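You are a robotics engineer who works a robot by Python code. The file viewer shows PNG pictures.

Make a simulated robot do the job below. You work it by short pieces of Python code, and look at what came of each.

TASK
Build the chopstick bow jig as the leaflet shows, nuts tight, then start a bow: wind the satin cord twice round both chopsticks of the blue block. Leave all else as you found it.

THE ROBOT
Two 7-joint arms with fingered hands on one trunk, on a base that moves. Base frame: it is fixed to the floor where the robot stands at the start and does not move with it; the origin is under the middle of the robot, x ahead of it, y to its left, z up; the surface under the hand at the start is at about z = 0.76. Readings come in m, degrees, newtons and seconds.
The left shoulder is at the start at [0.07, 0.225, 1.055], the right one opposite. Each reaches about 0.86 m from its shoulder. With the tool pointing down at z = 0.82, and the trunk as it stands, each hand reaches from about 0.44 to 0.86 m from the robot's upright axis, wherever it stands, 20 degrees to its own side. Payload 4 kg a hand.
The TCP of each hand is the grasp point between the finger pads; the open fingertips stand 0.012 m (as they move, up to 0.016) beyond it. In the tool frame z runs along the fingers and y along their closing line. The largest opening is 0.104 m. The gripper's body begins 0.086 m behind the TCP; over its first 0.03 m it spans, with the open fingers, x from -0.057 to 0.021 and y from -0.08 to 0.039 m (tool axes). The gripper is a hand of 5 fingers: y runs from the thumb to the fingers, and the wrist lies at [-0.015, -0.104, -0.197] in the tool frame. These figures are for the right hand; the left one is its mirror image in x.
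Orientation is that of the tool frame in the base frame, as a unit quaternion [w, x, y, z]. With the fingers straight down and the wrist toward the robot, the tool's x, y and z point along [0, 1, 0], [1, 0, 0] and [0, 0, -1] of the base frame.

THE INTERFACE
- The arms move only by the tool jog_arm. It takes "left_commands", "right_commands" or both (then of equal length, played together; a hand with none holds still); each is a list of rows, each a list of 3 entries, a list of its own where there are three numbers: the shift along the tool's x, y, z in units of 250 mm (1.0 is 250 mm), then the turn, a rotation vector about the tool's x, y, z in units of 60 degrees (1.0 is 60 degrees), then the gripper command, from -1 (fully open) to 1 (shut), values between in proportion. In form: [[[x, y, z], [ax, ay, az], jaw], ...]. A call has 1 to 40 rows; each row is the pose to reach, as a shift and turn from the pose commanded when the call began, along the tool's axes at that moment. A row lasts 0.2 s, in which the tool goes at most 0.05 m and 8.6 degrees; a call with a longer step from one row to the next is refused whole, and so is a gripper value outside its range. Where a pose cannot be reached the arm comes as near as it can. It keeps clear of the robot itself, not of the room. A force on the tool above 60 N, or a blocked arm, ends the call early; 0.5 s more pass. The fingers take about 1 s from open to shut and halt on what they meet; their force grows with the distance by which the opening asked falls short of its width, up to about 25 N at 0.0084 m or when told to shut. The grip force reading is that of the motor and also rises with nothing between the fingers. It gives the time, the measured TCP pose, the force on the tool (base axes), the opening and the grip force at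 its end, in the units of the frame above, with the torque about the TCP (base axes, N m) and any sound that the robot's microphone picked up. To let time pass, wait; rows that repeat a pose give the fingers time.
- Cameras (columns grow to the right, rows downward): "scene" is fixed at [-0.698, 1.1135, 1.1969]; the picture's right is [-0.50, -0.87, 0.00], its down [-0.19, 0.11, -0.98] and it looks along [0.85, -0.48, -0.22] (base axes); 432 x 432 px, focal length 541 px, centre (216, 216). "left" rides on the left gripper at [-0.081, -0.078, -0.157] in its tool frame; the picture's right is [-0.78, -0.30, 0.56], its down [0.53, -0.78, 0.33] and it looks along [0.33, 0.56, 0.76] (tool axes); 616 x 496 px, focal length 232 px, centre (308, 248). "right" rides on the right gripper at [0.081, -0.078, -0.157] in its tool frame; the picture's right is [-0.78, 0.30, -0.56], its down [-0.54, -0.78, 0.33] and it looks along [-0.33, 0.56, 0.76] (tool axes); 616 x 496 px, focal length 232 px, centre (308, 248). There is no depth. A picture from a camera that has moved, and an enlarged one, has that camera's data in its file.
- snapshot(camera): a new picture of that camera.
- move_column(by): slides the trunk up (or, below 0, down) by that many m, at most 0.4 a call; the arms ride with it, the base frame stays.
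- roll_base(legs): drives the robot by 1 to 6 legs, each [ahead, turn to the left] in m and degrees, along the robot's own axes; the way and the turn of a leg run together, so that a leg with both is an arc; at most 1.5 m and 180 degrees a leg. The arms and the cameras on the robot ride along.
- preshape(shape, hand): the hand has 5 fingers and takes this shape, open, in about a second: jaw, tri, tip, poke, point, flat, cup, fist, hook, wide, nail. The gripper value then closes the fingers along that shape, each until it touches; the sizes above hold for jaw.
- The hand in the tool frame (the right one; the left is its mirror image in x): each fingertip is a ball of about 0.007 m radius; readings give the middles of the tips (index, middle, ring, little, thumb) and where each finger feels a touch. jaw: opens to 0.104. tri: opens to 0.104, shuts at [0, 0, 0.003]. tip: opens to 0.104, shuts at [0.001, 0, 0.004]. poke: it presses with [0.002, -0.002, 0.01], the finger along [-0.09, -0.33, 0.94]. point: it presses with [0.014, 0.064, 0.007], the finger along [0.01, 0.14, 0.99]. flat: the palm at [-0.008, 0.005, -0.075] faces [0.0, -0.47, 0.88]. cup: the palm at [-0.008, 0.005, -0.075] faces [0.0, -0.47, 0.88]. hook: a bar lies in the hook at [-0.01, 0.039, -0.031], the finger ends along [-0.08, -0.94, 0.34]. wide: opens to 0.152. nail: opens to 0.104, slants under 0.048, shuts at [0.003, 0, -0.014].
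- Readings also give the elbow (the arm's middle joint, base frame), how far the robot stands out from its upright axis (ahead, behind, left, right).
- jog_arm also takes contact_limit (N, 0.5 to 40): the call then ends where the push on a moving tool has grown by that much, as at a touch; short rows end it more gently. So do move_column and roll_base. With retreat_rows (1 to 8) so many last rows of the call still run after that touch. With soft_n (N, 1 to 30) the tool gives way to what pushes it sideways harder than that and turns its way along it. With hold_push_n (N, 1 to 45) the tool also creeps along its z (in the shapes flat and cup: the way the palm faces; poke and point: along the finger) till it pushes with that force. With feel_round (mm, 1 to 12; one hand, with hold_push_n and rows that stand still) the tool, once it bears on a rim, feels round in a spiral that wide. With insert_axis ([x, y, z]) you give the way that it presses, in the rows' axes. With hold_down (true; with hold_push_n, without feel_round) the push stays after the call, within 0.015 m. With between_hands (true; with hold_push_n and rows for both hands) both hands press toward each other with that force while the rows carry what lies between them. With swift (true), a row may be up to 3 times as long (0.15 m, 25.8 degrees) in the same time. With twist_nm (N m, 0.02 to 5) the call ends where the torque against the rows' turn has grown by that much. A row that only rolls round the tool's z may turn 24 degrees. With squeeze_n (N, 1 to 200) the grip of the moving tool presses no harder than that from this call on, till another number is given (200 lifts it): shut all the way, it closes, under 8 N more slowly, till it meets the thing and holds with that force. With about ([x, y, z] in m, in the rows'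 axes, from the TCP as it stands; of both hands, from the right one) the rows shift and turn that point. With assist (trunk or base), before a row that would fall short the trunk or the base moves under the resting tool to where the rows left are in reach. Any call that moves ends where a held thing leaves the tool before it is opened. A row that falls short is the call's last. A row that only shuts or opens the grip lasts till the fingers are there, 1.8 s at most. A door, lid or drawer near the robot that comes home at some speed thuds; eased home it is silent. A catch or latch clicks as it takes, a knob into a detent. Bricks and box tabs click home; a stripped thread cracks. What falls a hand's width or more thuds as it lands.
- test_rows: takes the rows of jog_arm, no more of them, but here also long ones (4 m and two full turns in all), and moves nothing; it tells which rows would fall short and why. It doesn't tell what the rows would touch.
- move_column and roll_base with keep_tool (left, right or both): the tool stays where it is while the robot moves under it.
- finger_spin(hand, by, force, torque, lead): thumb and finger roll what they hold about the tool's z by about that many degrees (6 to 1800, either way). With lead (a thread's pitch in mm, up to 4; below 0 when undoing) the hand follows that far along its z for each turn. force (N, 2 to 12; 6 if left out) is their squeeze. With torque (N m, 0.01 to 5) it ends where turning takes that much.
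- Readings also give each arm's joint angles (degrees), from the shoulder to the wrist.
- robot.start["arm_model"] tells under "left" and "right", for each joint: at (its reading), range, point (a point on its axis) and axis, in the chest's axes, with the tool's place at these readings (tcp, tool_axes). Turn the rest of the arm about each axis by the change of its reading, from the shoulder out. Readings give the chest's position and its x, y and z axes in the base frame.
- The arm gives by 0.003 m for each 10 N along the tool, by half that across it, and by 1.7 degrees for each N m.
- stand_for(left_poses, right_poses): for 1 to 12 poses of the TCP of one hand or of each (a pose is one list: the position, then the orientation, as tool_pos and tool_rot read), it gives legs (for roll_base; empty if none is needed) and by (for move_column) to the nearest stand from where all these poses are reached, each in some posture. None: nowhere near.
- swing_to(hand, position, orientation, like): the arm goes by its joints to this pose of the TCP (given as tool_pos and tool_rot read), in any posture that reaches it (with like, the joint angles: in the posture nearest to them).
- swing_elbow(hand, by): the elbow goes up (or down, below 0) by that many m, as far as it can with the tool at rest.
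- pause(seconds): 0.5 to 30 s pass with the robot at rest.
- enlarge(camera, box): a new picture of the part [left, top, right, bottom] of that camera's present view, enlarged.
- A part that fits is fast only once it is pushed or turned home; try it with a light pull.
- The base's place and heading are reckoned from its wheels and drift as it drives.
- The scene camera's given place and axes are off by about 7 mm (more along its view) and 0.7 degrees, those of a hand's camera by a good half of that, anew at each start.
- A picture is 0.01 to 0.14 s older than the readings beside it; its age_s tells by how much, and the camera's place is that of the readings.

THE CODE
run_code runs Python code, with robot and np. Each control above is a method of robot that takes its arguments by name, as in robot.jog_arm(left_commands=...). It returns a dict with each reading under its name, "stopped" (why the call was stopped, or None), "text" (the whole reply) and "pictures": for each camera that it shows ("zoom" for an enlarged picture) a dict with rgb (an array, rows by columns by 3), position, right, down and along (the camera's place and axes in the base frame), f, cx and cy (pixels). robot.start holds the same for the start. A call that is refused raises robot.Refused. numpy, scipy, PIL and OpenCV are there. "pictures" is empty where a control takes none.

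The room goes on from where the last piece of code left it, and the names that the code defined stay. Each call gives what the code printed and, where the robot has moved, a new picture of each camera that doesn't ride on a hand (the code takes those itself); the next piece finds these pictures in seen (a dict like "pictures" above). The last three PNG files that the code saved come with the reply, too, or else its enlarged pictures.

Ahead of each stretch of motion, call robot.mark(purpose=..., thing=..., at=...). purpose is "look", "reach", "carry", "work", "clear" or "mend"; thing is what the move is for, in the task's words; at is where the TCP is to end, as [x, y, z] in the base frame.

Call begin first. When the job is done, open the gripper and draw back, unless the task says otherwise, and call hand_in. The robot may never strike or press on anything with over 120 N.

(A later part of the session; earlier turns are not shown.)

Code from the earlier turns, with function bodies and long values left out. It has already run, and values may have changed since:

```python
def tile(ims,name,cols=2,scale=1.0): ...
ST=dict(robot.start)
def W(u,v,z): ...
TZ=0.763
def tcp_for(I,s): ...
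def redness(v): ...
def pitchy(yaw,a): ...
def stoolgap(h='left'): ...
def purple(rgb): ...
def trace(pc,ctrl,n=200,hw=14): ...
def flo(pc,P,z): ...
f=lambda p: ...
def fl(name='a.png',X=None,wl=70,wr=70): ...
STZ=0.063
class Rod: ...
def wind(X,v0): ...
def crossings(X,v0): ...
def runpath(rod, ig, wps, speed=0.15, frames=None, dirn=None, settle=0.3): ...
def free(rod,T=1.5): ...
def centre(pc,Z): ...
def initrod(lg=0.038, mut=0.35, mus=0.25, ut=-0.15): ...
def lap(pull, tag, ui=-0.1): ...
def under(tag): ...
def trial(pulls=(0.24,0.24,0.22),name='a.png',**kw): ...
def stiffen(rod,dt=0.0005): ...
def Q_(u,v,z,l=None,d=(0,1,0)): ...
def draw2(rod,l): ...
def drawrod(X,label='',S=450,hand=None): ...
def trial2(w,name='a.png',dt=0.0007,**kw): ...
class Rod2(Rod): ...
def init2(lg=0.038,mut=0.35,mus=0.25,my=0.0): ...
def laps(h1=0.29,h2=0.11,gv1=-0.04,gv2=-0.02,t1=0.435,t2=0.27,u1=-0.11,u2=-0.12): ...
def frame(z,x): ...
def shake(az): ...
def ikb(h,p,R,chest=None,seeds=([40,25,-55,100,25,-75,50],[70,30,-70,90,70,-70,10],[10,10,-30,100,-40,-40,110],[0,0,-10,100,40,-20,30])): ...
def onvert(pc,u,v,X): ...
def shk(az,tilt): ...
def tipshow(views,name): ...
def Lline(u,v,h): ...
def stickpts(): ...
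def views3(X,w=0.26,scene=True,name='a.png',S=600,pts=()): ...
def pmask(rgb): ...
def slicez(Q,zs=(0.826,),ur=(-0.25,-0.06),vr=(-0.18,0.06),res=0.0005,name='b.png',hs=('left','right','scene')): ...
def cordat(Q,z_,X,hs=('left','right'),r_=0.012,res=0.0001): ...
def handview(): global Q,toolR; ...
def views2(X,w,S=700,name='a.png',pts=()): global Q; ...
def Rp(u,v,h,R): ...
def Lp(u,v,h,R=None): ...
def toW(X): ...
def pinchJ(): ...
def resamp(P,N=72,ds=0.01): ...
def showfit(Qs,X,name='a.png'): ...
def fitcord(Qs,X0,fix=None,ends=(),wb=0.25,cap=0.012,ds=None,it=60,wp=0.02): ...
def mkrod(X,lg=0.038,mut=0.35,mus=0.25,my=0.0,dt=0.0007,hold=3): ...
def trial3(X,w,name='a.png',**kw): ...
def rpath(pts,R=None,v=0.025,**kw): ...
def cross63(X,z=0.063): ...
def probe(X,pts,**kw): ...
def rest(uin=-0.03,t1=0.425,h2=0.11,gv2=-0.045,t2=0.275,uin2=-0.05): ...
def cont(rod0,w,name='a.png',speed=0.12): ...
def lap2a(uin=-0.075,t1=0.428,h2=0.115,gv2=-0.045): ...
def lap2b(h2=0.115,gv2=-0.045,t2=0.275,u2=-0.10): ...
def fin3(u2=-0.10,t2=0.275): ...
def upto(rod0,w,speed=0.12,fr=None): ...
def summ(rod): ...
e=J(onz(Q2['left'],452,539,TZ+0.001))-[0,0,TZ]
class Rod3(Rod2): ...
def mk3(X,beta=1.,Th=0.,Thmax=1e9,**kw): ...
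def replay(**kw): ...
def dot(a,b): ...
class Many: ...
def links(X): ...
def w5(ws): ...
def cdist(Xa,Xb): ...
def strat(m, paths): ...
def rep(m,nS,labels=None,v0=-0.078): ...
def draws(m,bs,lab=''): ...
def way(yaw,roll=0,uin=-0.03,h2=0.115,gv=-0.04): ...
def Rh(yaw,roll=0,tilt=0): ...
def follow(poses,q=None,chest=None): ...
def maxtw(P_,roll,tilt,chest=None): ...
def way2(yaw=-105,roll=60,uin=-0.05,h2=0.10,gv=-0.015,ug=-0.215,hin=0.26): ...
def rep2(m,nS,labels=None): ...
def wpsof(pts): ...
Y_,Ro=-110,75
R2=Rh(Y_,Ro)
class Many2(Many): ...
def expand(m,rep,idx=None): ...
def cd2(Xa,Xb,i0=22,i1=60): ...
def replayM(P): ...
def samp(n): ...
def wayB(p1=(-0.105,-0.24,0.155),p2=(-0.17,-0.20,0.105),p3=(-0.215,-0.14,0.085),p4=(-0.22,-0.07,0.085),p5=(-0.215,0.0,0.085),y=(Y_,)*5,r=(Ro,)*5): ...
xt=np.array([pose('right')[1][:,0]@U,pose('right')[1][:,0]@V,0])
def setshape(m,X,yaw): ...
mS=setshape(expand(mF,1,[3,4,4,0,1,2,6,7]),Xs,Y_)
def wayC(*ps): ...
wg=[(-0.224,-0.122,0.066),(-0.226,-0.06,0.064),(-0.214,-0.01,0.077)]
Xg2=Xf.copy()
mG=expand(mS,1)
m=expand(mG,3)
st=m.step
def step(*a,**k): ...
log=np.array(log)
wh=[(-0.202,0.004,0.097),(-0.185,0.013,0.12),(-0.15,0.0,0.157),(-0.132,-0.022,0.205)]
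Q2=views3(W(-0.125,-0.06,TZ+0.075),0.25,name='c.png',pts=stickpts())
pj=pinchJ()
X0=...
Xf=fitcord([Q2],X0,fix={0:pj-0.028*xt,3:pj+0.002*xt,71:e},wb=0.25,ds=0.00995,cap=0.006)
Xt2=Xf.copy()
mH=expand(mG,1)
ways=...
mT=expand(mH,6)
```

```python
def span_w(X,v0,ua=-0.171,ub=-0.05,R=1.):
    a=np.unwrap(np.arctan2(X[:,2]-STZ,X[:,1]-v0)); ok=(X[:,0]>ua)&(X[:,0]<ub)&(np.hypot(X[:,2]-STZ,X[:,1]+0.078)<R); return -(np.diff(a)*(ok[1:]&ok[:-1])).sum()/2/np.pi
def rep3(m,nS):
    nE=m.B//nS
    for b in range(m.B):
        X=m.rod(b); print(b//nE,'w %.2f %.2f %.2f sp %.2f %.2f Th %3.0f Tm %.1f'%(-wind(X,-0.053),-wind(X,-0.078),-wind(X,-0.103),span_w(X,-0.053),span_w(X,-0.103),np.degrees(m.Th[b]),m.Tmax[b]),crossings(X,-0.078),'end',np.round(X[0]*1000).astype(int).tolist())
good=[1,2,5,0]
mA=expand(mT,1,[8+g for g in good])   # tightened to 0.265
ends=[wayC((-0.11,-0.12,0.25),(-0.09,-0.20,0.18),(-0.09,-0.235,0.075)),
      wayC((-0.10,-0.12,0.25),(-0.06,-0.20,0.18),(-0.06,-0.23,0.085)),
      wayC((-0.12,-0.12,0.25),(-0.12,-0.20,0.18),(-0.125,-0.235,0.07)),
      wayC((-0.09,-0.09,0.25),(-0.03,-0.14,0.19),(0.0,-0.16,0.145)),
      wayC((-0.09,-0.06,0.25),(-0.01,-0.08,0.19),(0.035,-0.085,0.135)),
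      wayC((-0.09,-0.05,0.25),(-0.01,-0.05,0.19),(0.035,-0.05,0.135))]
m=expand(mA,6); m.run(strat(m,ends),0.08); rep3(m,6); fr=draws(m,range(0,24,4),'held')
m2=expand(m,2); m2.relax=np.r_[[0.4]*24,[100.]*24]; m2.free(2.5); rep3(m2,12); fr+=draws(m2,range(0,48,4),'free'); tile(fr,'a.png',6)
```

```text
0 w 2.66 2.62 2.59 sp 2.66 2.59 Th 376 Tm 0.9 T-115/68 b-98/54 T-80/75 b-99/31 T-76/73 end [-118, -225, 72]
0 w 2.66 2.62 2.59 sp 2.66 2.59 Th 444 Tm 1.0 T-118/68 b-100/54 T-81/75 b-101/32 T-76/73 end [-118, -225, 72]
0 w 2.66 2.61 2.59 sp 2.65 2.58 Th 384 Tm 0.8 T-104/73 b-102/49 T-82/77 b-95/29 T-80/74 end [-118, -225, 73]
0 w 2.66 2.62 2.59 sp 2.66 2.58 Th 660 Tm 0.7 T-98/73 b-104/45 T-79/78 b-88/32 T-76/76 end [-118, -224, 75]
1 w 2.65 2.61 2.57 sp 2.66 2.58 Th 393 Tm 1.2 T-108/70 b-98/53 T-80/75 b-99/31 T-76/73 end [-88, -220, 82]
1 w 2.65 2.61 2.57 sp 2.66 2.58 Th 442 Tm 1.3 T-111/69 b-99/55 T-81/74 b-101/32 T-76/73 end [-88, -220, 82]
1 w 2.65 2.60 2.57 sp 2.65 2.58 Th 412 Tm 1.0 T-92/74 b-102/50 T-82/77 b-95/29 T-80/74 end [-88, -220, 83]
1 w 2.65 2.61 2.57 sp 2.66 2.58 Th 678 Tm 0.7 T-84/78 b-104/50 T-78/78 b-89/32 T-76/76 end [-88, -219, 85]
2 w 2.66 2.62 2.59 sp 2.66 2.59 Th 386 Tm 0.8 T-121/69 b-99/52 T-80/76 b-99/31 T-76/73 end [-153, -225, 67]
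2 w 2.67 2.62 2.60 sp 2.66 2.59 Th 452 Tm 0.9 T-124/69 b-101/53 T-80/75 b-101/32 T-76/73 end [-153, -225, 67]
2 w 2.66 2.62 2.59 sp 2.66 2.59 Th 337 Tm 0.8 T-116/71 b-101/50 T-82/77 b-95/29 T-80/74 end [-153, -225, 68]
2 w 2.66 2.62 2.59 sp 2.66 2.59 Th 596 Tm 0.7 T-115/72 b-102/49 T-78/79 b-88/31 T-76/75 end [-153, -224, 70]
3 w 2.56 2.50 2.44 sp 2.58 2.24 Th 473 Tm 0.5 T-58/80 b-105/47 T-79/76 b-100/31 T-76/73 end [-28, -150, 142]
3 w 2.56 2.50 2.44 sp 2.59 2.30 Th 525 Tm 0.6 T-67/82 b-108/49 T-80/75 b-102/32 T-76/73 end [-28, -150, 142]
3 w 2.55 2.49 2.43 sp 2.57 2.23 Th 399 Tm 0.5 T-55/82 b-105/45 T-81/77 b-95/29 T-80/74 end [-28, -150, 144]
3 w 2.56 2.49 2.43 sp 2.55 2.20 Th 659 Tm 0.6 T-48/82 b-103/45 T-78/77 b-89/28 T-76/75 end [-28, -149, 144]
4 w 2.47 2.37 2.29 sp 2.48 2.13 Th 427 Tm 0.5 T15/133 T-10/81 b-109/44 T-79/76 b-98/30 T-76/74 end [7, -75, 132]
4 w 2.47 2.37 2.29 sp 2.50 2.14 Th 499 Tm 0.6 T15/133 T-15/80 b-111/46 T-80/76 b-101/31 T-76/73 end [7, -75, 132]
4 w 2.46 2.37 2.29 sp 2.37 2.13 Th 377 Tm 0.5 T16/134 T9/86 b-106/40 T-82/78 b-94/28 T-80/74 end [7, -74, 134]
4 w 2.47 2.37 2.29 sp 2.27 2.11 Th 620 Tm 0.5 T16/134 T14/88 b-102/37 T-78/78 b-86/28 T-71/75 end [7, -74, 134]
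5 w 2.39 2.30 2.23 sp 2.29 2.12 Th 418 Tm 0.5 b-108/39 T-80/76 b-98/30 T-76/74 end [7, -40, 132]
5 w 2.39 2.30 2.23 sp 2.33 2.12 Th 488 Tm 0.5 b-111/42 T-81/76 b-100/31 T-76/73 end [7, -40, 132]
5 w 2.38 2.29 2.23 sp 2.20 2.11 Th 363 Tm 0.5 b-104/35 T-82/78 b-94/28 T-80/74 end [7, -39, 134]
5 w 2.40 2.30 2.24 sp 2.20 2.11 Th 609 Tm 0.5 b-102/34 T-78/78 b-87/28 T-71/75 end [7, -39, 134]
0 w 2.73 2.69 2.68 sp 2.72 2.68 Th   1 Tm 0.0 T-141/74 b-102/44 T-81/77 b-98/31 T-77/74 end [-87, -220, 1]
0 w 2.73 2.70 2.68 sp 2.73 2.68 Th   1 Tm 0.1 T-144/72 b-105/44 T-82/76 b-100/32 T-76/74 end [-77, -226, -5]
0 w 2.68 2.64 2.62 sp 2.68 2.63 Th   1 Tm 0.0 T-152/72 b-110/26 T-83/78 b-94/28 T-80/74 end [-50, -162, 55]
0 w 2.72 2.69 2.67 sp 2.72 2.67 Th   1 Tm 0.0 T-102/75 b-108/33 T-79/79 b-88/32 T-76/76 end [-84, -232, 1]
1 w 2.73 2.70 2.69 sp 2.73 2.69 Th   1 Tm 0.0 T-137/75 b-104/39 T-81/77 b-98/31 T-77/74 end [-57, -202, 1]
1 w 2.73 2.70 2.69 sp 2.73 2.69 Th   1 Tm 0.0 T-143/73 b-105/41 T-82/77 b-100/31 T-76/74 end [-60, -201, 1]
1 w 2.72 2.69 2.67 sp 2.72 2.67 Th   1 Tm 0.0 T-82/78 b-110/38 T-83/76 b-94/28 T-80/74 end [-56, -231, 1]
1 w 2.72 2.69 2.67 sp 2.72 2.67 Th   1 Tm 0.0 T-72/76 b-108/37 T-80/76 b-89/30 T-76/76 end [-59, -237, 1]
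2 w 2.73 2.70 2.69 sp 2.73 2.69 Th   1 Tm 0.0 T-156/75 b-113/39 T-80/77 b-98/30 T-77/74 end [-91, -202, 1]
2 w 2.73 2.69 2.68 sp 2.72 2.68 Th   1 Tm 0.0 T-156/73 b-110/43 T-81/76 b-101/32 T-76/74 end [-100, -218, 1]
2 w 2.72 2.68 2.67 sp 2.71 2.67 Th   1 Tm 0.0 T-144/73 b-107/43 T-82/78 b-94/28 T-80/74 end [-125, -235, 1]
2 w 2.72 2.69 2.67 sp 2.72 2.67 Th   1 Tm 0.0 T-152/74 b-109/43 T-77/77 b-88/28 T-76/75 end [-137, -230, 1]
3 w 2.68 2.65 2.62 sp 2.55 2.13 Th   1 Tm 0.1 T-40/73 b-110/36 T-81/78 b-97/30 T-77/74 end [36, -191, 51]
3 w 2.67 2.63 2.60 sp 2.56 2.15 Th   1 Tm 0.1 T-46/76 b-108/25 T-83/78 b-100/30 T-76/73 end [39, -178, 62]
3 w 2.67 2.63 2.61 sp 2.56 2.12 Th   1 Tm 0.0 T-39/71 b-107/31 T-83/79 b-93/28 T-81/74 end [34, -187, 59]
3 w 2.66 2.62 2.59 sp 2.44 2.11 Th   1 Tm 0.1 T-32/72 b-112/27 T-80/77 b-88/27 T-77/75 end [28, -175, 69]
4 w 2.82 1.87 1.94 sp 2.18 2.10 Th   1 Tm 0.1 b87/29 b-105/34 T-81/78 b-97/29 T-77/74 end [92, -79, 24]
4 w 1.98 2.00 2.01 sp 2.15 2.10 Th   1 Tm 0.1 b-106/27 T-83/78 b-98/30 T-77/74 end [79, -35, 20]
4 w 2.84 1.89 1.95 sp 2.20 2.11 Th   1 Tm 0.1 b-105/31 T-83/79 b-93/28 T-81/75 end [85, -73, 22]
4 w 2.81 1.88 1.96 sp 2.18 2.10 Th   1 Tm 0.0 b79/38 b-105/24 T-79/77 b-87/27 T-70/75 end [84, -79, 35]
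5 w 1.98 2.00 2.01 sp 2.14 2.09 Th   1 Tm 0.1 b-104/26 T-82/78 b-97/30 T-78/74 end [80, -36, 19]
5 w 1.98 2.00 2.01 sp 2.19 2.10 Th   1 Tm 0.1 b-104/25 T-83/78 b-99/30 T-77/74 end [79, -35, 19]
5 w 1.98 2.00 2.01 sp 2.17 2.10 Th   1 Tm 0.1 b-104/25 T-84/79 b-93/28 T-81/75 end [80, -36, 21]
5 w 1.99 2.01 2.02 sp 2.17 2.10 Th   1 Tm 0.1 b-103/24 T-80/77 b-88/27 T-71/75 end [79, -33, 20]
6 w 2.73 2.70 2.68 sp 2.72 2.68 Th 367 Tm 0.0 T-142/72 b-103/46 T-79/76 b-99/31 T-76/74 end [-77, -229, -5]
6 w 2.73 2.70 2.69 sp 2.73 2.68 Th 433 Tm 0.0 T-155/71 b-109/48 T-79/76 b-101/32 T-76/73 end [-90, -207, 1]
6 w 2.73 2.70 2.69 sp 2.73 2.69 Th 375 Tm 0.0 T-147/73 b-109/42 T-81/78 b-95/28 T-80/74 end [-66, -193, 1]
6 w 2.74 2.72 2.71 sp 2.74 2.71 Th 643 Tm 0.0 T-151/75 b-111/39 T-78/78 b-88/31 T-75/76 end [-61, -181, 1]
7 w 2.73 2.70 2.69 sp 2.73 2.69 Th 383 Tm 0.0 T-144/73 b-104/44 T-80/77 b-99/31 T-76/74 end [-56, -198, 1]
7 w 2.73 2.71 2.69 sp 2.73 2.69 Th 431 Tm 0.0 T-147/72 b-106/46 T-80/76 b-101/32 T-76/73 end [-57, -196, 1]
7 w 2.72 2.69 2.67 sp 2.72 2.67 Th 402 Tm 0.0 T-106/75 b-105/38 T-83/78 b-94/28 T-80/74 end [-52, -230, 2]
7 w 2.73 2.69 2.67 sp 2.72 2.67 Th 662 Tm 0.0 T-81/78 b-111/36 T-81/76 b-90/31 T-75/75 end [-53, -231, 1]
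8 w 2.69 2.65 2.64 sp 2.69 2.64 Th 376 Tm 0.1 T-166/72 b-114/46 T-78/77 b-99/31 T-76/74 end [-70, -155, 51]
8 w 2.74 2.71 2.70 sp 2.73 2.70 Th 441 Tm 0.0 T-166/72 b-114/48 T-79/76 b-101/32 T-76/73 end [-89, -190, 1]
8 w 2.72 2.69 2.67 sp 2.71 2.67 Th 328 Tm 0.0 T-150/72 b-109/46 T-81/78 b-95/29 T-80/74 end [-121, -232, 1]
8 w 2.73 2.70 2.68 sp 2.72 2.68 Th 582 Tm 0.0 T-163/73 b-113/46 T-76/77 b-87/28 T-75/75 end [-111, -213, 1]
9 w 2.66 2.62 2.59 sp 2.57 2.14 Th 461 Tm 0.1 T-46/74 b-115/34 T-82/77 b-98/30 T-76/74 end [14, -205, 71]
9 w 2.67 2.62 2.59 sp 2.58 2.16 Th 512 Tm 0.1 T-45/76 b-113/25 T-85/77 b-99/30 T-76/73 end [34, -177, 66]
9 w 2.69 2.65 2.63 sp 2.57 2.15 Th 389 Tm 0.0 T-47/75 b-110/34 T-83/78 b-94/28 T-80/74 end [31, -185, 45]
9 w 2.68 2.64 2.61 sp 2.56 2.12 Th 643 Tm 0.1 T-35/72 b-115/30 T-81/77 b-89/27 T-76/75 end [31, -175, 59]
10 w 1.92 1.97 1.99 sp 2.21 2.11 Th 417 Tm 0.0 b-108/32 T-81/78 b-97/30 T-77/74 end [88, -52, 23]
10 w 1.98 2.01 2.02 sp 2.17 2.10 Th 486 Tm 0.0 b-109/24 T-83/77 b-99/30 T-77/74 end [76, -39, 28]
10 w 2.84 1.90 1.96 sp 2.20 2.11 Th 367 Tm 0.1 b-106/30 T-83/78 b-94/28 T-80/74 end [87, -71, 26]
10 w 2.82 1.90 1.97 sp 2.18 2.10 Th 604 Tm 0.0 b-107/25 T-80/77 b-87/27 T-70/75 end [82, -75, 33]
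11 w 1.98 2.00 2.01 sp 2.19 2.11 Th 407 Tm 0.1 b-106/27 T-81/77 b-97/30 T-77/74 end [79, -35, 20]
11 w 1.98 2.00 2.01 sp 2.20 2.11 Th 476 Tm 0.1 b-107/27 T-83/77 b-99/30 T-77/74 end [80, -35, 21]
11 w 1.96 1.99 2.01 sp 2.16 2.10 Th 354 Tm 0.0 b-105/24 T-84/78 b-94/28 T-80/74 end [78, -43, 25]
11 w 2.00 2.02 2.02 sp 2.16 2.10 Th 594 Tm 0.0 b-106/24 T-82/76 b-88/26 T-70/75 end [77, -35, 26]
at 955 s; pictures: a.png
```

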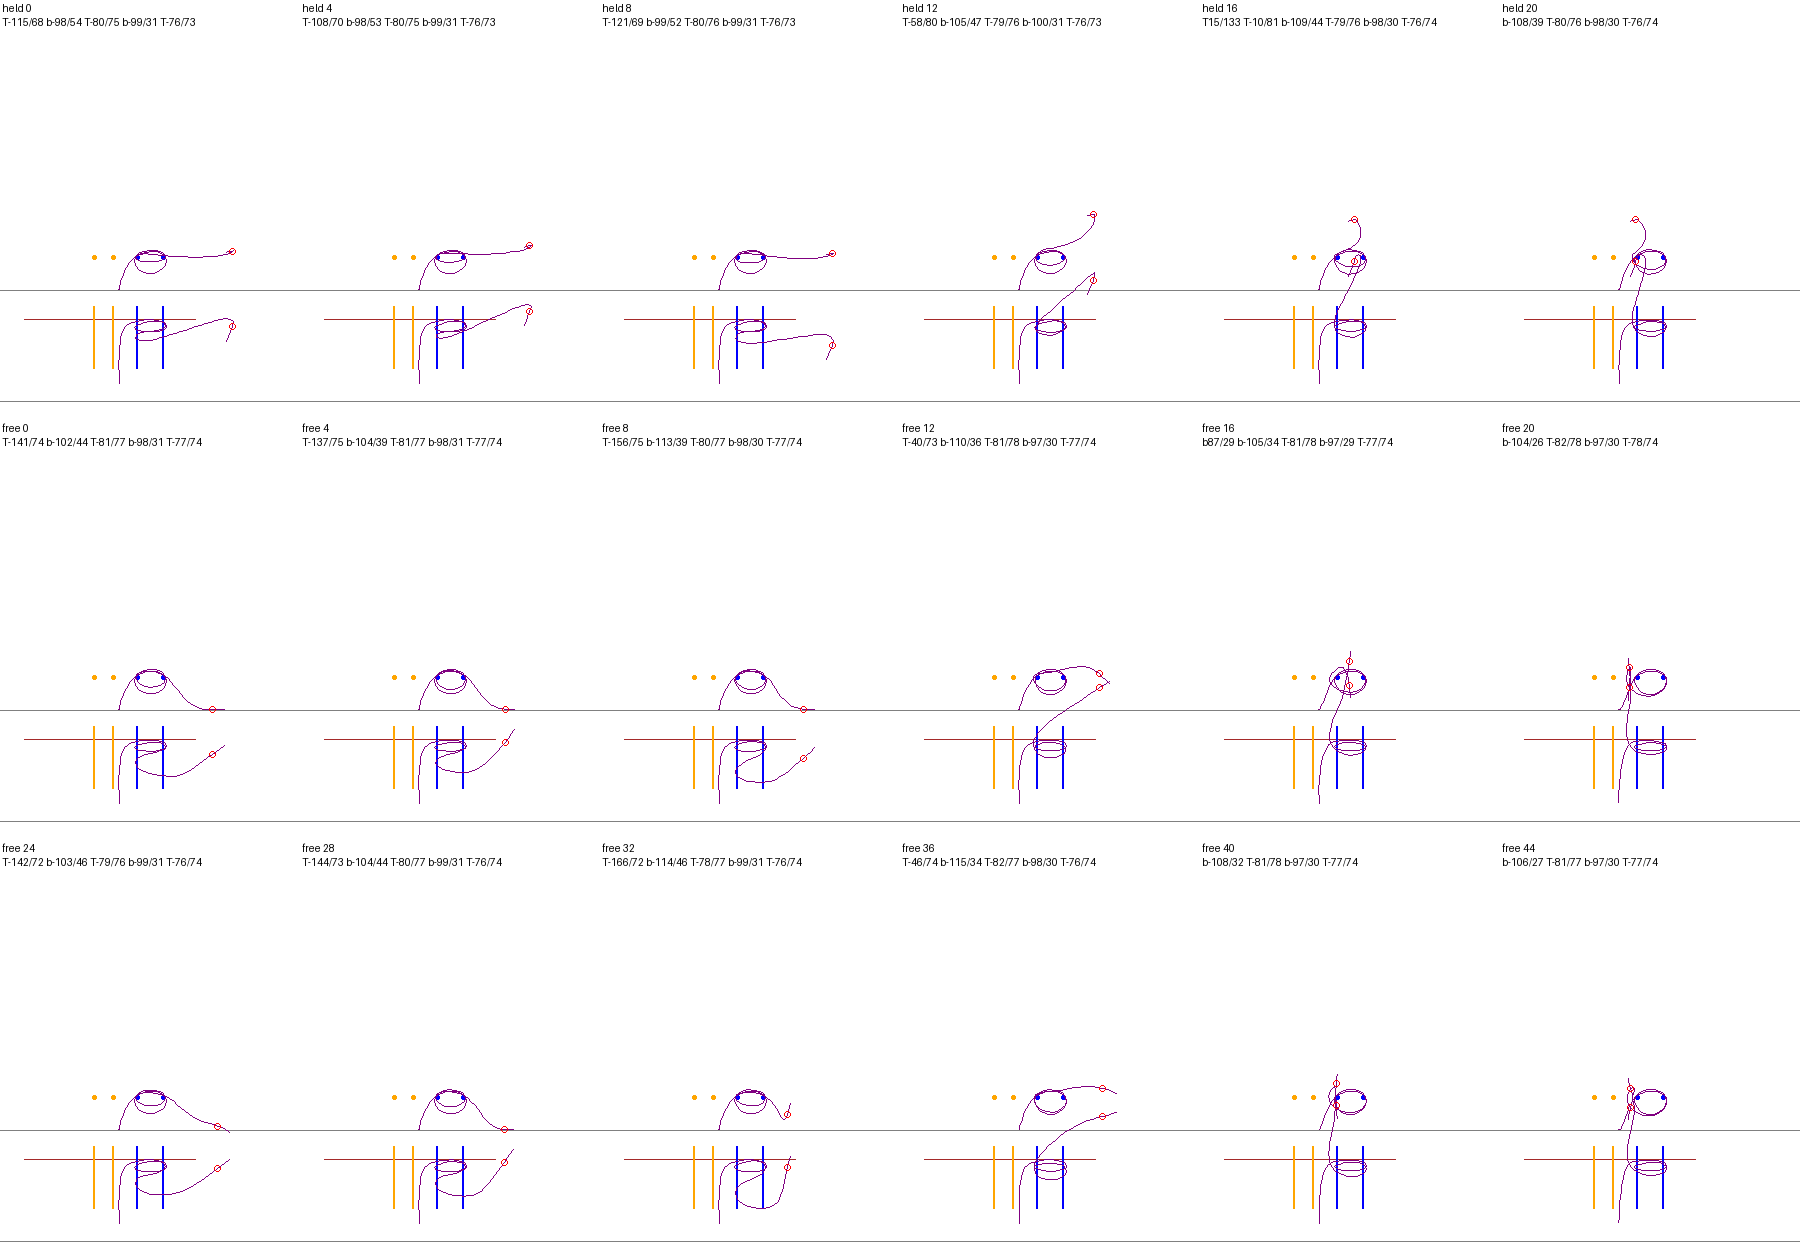

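```python
wi=[(-0.143,-0.022,0.25)]
r=rpath(wi,R=R2,v=0.008)
Q2=views3(W(-0.115,-0.07,TZ+0.05),0.18,name='c.png',pts=stickpts())
```

```text
t=956.4 right: pos [ 0.4771 -0.0243  1.012 ] yaw -106.27 z [ 0.2577  0.9319 -0.2552] F [0.9, -0.4, 0.7] T [0.03, 0.01, 0.01] w 0.0 g 14.3 stop None
    right joints allow a turn about the tool's z of: [80.0, -360.0]
    meas-cmd mm [-1.1  1.   2.4] deg [0.26 0.14 0.04]
at 956 s; pictures: scene, c.png
```

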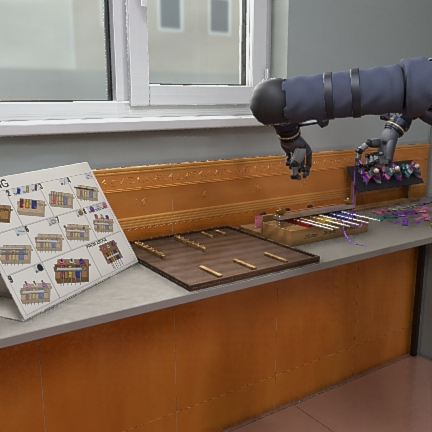

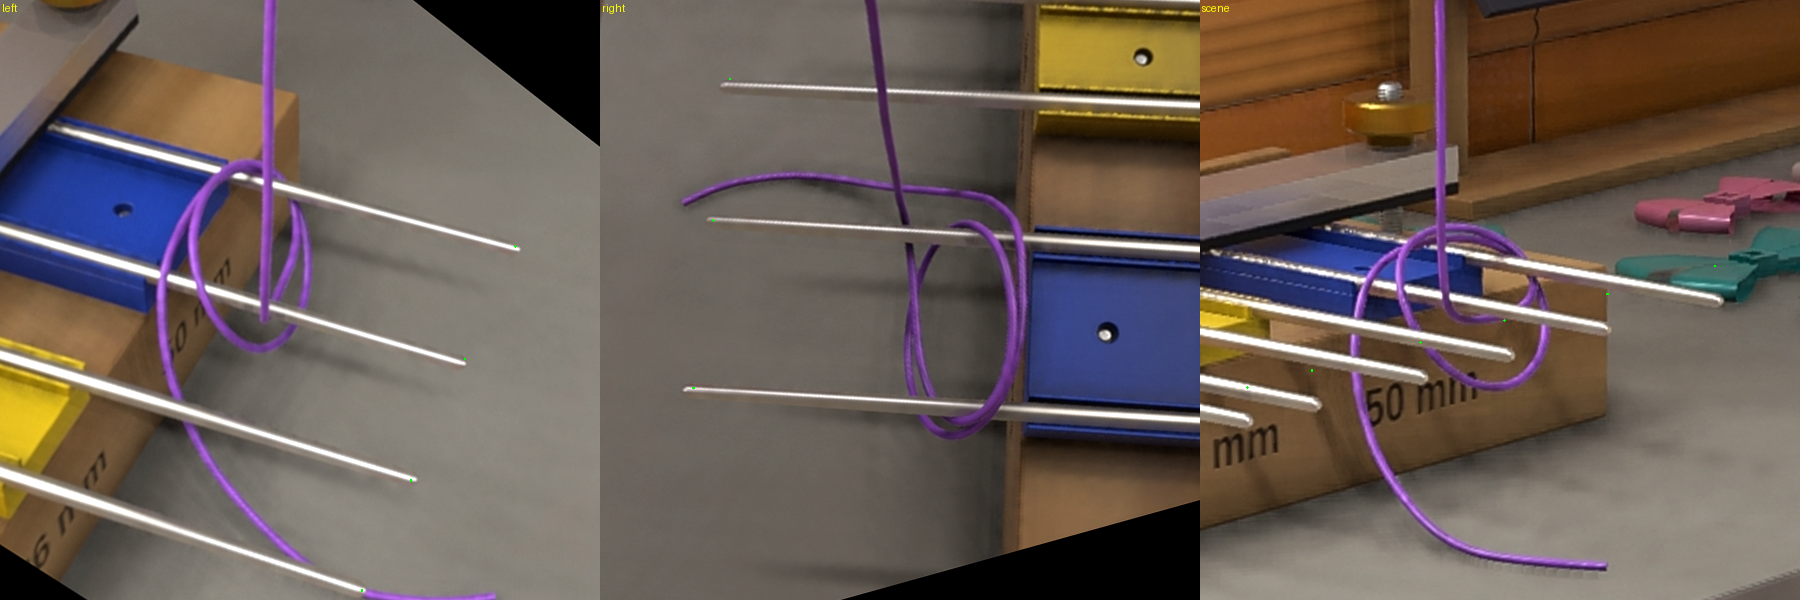

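```python
pj=pinchJ(); print(pj)
mI=expand(mH,1,[1,2,5,0]); mI.run(wayC(tuple(pj)),0.04)
for b in range(4): print(crossings(mI.rod(b),-0.078),'| A',crossings(mI.rod(b),-0.053))
def endw(u1=-0.10,u2=-0.085,ue=-0.085,ve=-0.24,he=0.03,y=(-110,-60,-10),r=(75,42,8)):
    return [(u1-0.01,-0.075,0.262,Y_,Ro),(u1,-0.14,0.245,y[0],r[0]),(u2,-0.215,0.18,y[1],r[1]),((u2+ue)/2,ve-0.01,0.10,y[2],r[2]),(ue,ve,he,y[2],r[2])]
kws=[dict(),dict(u2=-0.07,ue=-0.07),dict(u2=-0.10,ue=-0.10,u1=-0.11),dict(y=(-110,-80,-50),r=(75,55,35),he=0.04),dict(y=(-110,-80,-50),r=(75,55,35),he=0.04,u2=-0.07,ue=-0.07),dict(y=(-80,-30,0),r=(55,22,0),he=0.02,u2=-0.075,ue=-0.08)]
ends=[endw(**k) for k in kws]
m=expand(mI,6); m.run(strat(m,ends),0.08); rep3(m,6); fr=draws(m,range(0,24,4),'held')
m2=expand(m,2); m2.relax=np.r_[[0.4]*24,[100.]*24]; m2.free(2.5); rep3(m2,12); fr+=draws(m2,range(0,48,4),'free'); tile(fr,'a.png',6)
```

```text
2/58 T-87/67 b-98/38 T-79/66
b-108/54 T-82/75 b-103/29 T-77/73 | A b-115/58 T-89/67 b-99/39 T-79/66
b-106/53 T-81/77 b-97/25 T-81/74 | A b-110/59 T-85/67 b-93/38 T-80/67
b-108/53 T-77/78 b-90/27 T-77/75 | A b-112/59 T-79/69 b-86/40 T-77/67
0 w 2.70 2.66 2.63 sp 2.69 2.63 Th 454 Tm 2.4 T-124/69 b-98/54 T-80/75 b-100/31 T-76/73 end [-90, -269, 27]
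0 w 2.70 2.66 2.63 sp 2.69 2.63 Th 523 Tm 2.4 T-126/69 b-100/55 T-81/74 b-102/33 T-76/73 end [-90, -269, 27]
0 w 2.69 2.65 2.63 sp 2.69 2.63 Th 401 Tm 1.6 T-121/71 b-100/51 T-82/77 b-95/29 T-80/74 end [-90, -269, 28]
0 w 2.70 2.66 2.63 sp 2.69 2.63 Th 691 Tm 1.0 T-116/74 b-103/45 T-79/78 b-88/32 T-76/76 end [-90, -269, 29]
1 w 2.70 2.66 2.63 sp 2.69 2.63 Th 458 Tm 2.4 T-120/69 b-97/54 T-80/75 b-100/31 T-76/73 end [-75, -269, 27]
1 w 2.70 2.66 2.63 sp 2.69 2.63 Th 530 Tm 2.4 T-121/69 b-99/55 T-81/74 b-102/33 T-76/73 end [-75, -269, 27]
1 w 2.69 2.65 2.63 sp 2.69 2.63 Th 409 Tm 1.6 T-116/71 b-100/51 T-82/77 b-95/29 T-80/74 end [-75, -269, 28]
1 w 2.70 2.66 2.63 sp 2.69 2.63 Th 734 Tm 1.1 T-102/75 b-103/45 T-79/78 b-88/32 T-76/76 end [-75, -269, 29]
2 w 2.70 2.66 2.63 sp 2.69 2.63 Th 451 Tm 2.4 T-128/69 b-99/53 T-80/75 b-100/31 T-76/73 end [-105, -269, 27]
2 w 2.70 2.66 2.63 sp 2.69 2.63 Th 519 Tm 2.4 T-130/69 b-100/54 T-81/75 b-102/33 T-76/73 end [-105, -269, 27]
2 w 2.69 2.65 2.63 sp 2.69 2.63 Th 403 Tm 1.6 T-123/72 b-100/50 T-82/77 b-95/29 T-80/74 end [-105, -269, 28]
2 w 2.69 2.66 2.63 sp 2.69 2.63 Th 655 Tm 1.1 T-127/73 b-104/46 T-79/78 b-88/32 T-76/76 end [-105, -269, 29]
3 w 2.69 2.65 2.63 sp 2.69 2.62 Th 430 Tm 2.4 T-119/69 b-97/55 T-80/75 b-99/31 T-76/73 end [-108, -259, 37]
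3 w 2.69 2.65 2.63 sp 2.69 2.63 Th 502 Tm 2.4 T-121/69 b-99/55 T-81/74 b-102/33 T-76/73 end [-108, -259, 37]
3 w 2.68 2.65 2.62 sp 2.68 2.62 Th 381 Tm 1.6 T-116/71 b-100/51 T-82/77 b-95/29 T-80/74 end [-108, -259, 38]
3 w 2.69 2.65 2.63 sp 2.69 2.62 Th 694 Tm 1.0 T-105/73 b-103/45 T-79/78 b-88/32 T-76/76 end [-108, -259, 39]
4 w 2.69 2.65 2.63 sp 2.69 2.62 Th 445 Tm 2.4 T-115/70 b-97/55 T-80/75 b-99/31 T-76/73 end [-93, -259, 37]
4 w 2.69 2.65 2.63 sp 2.69 2.63 Th 518 Tm 2.4 T-116/70 b-99/55 T-81/74 b-101/33 T-76/73 end [-93, -259, 37]
4 w 2.68 2.65 2.62 sp 2.68 2.62 Th 397 Tm 1.6 T-110/73 b-100/54 T-82/76 b-96/30 T-80/74 end [-93, -259, 38]
4 w 2.69 2.65 2.63 sp 2.69 2.62 Th 737 Tm 1.1 T-93/75 b-103/45 T-79/78 b-88/32 T-76/76 end [-93, -259, 39]
5 w 2.70 2.67 2.64 sp 2.70 2.64 Th 476 Tm 2.4 T-121/69 b-98/53 T-80/75 b-100/31 T-76/73 end [-80, -270, 17]
5 w 2.70 2.67 2.64 sp 2.70 2.64 Th 545 Tm 2.4 T-123/69 b-100/54 T-81/75 b-102/33 T-76/73 end [-80, -270, 17]
5 w 2.70 2.66 2.64 sp 2.69 2.64 Th 443 Tm 1.6 T-113/72 b-100/50 T-82/77 b-95/29 T-80/74 end [-80, -270, 18]
5 w 2.70 2.66 2.64 sp 2.70 2.64 Th 723 Tm 1.0 T-108/74 b-103/45 T-79/78 b-88/32 T-76/76 end [-80, -270, 20]
0 w 2.72 2.69 2.67 sp 2.72 2.67 Th   1 Tm 0.0 T-133/73 b-100/49 T-80/76 b-99/31 T-77/74 end [-77, -238, 1]
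0 w 2.72 2.69 2.67 sp 2.72 2.67 Th   1 Tm 0.0 T-136/73 b-102/49 T-81/76 b-101/32 T-76/74 end [-78, -239, 1]
0 w 2.71 2.68 2.66 sp 2.71 2.66 Th   1 Tm 0.0 T-132/73 b-102/49 T-82/77 b-95/29 T-80/74 end [-82, -241, 2]
0 w 2.72 2.68 2.67 sp 2.71 2.66 Th   1 Tm 0.0 T-127/74 b-105/42 T-79/78 b-88/32 T-76/76 end [-86, -246, 2]
1 w 2.72 2.69 2.67 sp 2.72 2.67 Th   1 Tm 0.0 T-132/73 b-100/49 T-81/76 b-99/31 T-77/74 end [-63, -233, 1]
1 w 2.72 2.69 2.67 sp 2.72 2.67 Th   1 Tm 0.0 T-135/73 b-102/49 T-81/76 b-101/32 T-76/74 end [-63, -231, 1]
1 w 2.72 2.68 2.67 sp 2.71 2.67 Th   1 Tm 0.0 T-132/73 b-102/49 T-82/77 b-95/29 T-80/74 end [-66, -234, 2]
1 w 2.72 2.68 2.66 sp 2.71 2.66 Th   1 Tm 0.0 T-105/76 b-105/42 T-79/78 b-88/32 T-76/76 end [-71, -251, 2]
2 w 2.72 2.69 2.67 sp 2.72 2.67 Th   1 Tm 0.0 T-135/73 b-101/49 T-80/76 b-99/31 T-77/74 end [-94, -243, 1]
2 w 2.72 2.69 2.67 sp 2.72 2.67 Th   1 Tm 0.0 T-138/73 b-103/50 T-81/76 b-101/32 T-76/74 end [-91, -241, 1]
2 w 2.71 2.68 2.66 sp 2.71 2.66 Th   1 Tm 0.0 T-133/72 b-103/48 T-82/78 b-95/29 T-81/74 end [-97, -246, 2]
2 w 2.72 2.68 2.66 sp 2.71 2.66 Th   1 Tm 0.0 T-138/73 b-106/45 T-78/78 b-88/32 T-76/76 end [-104, -247, 2]
3 w 2.72 2.69 2.67 sp 2.72 2.67 Th   1 Tm 0.0 T-135/72 b-101/47 T-81/76 b-99/31 T-77/74 end [-75, -232, 1]
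3 w 2.72 2.69 2.67 sp 2.72 2.67 Th   1 Tm 0.0 T-138/72 b-103/47 T-82/76 b-101/32 T-76/74 end [-74, -230, 1]
3 w 2.72 2.69 2.67 sp 2.71 2.67 Th   1 Tm 0.0 T-137/73 b-103/46 T-82/78 b-95/29 T-80/74 end [-79, -232, 2]
3 w 2.72 2.69 2.67 sp 2.72 2.66 Th   1 Tm 0.0 T-120/75 b-105/41 T-79/78 b-88/32 T-76/76 end [-80, -247, 2]
4 w 2.73 2.69 2.68 sp 2.72 2.68 Th   1 Tm 0.0 T-135/73 b-101/46 T-81/76 b-99/31 T-77/74 end [-61, -222, 1]
4 w 2.73 2.69 2.68 sp 2.72 2.68 Th   1 Tm 0.0 T-138/72 b-103/47 T-82/75 b-101/32 T-76/74 end [-60, -220, 1]
4 w 2.72 2.69 2.67 sp 2.72 2.67 Th   1 Tm 0.0 T-133/74 b-102/45 T-82/78 b-95/29 T-80/74 end [-65, -225, 2]
4 w 2.72 2.68 2.67 sp 2.71 2.66 Th   1 Tm 0.0 T-95/76 b-105/41 T-79/78 b-88/32 T-76/76 end [-71, -248, 2]
5 w 2.72 2.69 2.67 sp 2.72 2.67 Th   1 Tm 0.0 T-132/73 b-99/49 T-80/76 b-99/31 T-77/74 end [-74, -239, 1]
5 w 2.72 2.69 2.67 sp 2.72 2.67 Th   1 Tm 0.0 T-135/73 b-102/49 T-81/76 b-101/32 T-76/74 end [-74, -238, 1]
5 w 2.72 2.68 2.67 sp 2.71 2.66 Th   1 Tm 0.0 T-127/74 b-102/48 T-83/78 b-95/29 T-81/74 end [-77, -240, 1]
5 w 2.72 2.68 2.66 sp 2.71 2.66 Th   1 Tm 0.0 T-116/76 b-105/44 T-79/78 b-88/32 T-76/76 end [-79, -252, 2]
6 w 2.72 2.69 2.67 sp 2.72 2.67 Th 443 Tm 0.0 T-136/70 b-101/50 T-80/76 b-100/31 T-76/73 end [-76, -237, 1]
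6 w 2.72 2.69 2.67 sp 2.72 2.67 Th 510 Tm 0.0 T-138/70 b-103/52 T-80/75 b-102/32 T-76/73 end [-77, -237, 1]
6 w 2.72 2.68 2.67 sp 2.71 2.66 Th 391 Tm 0.0 T-135/72 b-103/49 T-82/77 b-96/29 T-80/74 end [-81, -239, 2]
6 w 2.72 2.69 2.67 sp 2.72 2.67 Th 674 Tm 0.0 T-140/74 b-107/46 T-78/78 b-89/32 T-76/76 end [-87, -238, 3]
7 w 2.72 2.69 2.67 sp 2.72 2.67 Th 447 Tm 0.0 T-135/71 b-101/50 T-80/76 b-100/31 T-76/73 end [-63, -231, 1]
7 w 2.72 2.69 2.67 sp 2.72 2.67 Th 517 Tm 0.0 T-138/70 b-103/52 T-80/75 b-102/32 T-76/73 end [-62, -229, 1]
7 w 2.72 2.69 2.67 sp 2.71 2.67 Th 399 Tm 0.0 T-134/72 b-103/49 T-82/77 b-96/29 T-80/74 end [-66, -232, 2]
7 w 2.72 2.69 2.67 sp 2.72 2.67 Th 716 Tm 0.0 T-133/75 b-107/44 T-78/78 b-88/32 T-76/76 end [-71, -236, 2]
8 w 2.72 2.69 2.67 sp 2.72 2.67 Th 440 Tm 0.0 T-138/70 b-102/51 T-79/76 b-100/31 T-76/73 end [-92, -241, 1]
8 w 2.72 2.69 2.67 sp 2.72 2.67 Th 507 Tm 0.0 T-141/70 b-104/52 T-80/75 b-102/32 T-76/73 end [-90, -239, 1]
8 w 2.71 2.68 2.66 sp 2.71 2.66 Th 393 Tm 0.0 T-136/72 b-104/48 T-82/77 b-95/29 T-80/74 end [-96, -243, 2]
8 w 2.72 2.69 2.67 sp 2.72 2.66 Th 638 Tm 0.0 T-146/73 b-108/47 T-78/78 b-88/32 T-76/76 end [-103, -242, 3]
9 w 2.72 2.69 2.67 sp 2.72 2.67 Th 419 Tm 0.0 T-138/71 b-102/49 T-80/76 b-99/31 T-76/73 end [-74, -229, 1]
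9 w 2.72 2.69 2.68 sp 2.72 2.67 Th 489 Tm 0.0 T-141/70 b-104/51 T-80/75 b-102/32 T-76/73 end [-72, -225, 1]
9 w 2.72 2.69 2.67 sp 2.71 2.67 Th 371 Tm 0.0 T-138/72 b-104/48 T-82/77 b-95/29 T-80/74 end [-78, -232, 2]
9 w 2.73 2.69 2.68 sp 2.72 2.68 Th 677 Tm 0.0 T-145/74 b-107/44 T-77/78 b-89/32 T-76/76 end [-75, -221, 1]
10 w 2.73 2.69 2.68 sp 2.72 2.68 Th 434 Tm 0.0 T-137/71 b-102/48 T-80/76 b-99/31 T-76/73 end [-59, -218, 1]
10 w 2.73 2.70 2.68 sp 2.72 2.68 Th 505 Tm 0.0 T-140/71 b-104/49 T-81/74 b-101/32 T-76/73 end [-60, -217, 1]
10 w 2.72 2.69 2.67 sp 2.72 2.67 Th 387 Tm 0.0 T-136/73 b-104/46 T-82/78 b-95/29 T-80/74 end [-63, -223, 2]
10 w 2.72 2.69 2.67 sp 2.72 2.67 Th 719 Tm 0.0 T-127/76 b-107/41 T-78/78 b-88/32 T-76/76 end [-69, -235, 2]
11 w 2.72 2.69 2.67 sp 2.72 2.67 Th 464 Tm 0.0 T-135/71 b-100/50 T-80/76 b-100/31 T-76/73 end [-73, -237, 1]
11 w 2.72 2.69 2.67 sp 2.72 2.67 Th 531 Tm 0.0 T-138/70 b-103/51 T-80/75 b-102/32 T-76/73 end [-73, -235, 1]
11 w 2.72 2.68 2.67 sp 2.71 2.67 Th 432 Tm 0.0 T-132/72 b-103/48 T-82/78 b-95/29 T-80/74 end [-76, -238, 1]
11 w 2.72 2.69 2.67 sp 2.72 2.67 Th 705 Tm 0.0 T-136/75 b-107/46 T-78/78 b-89/32 T-76/76 end [-80, -239, 2]
at 956 s; pictures: a.png
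```

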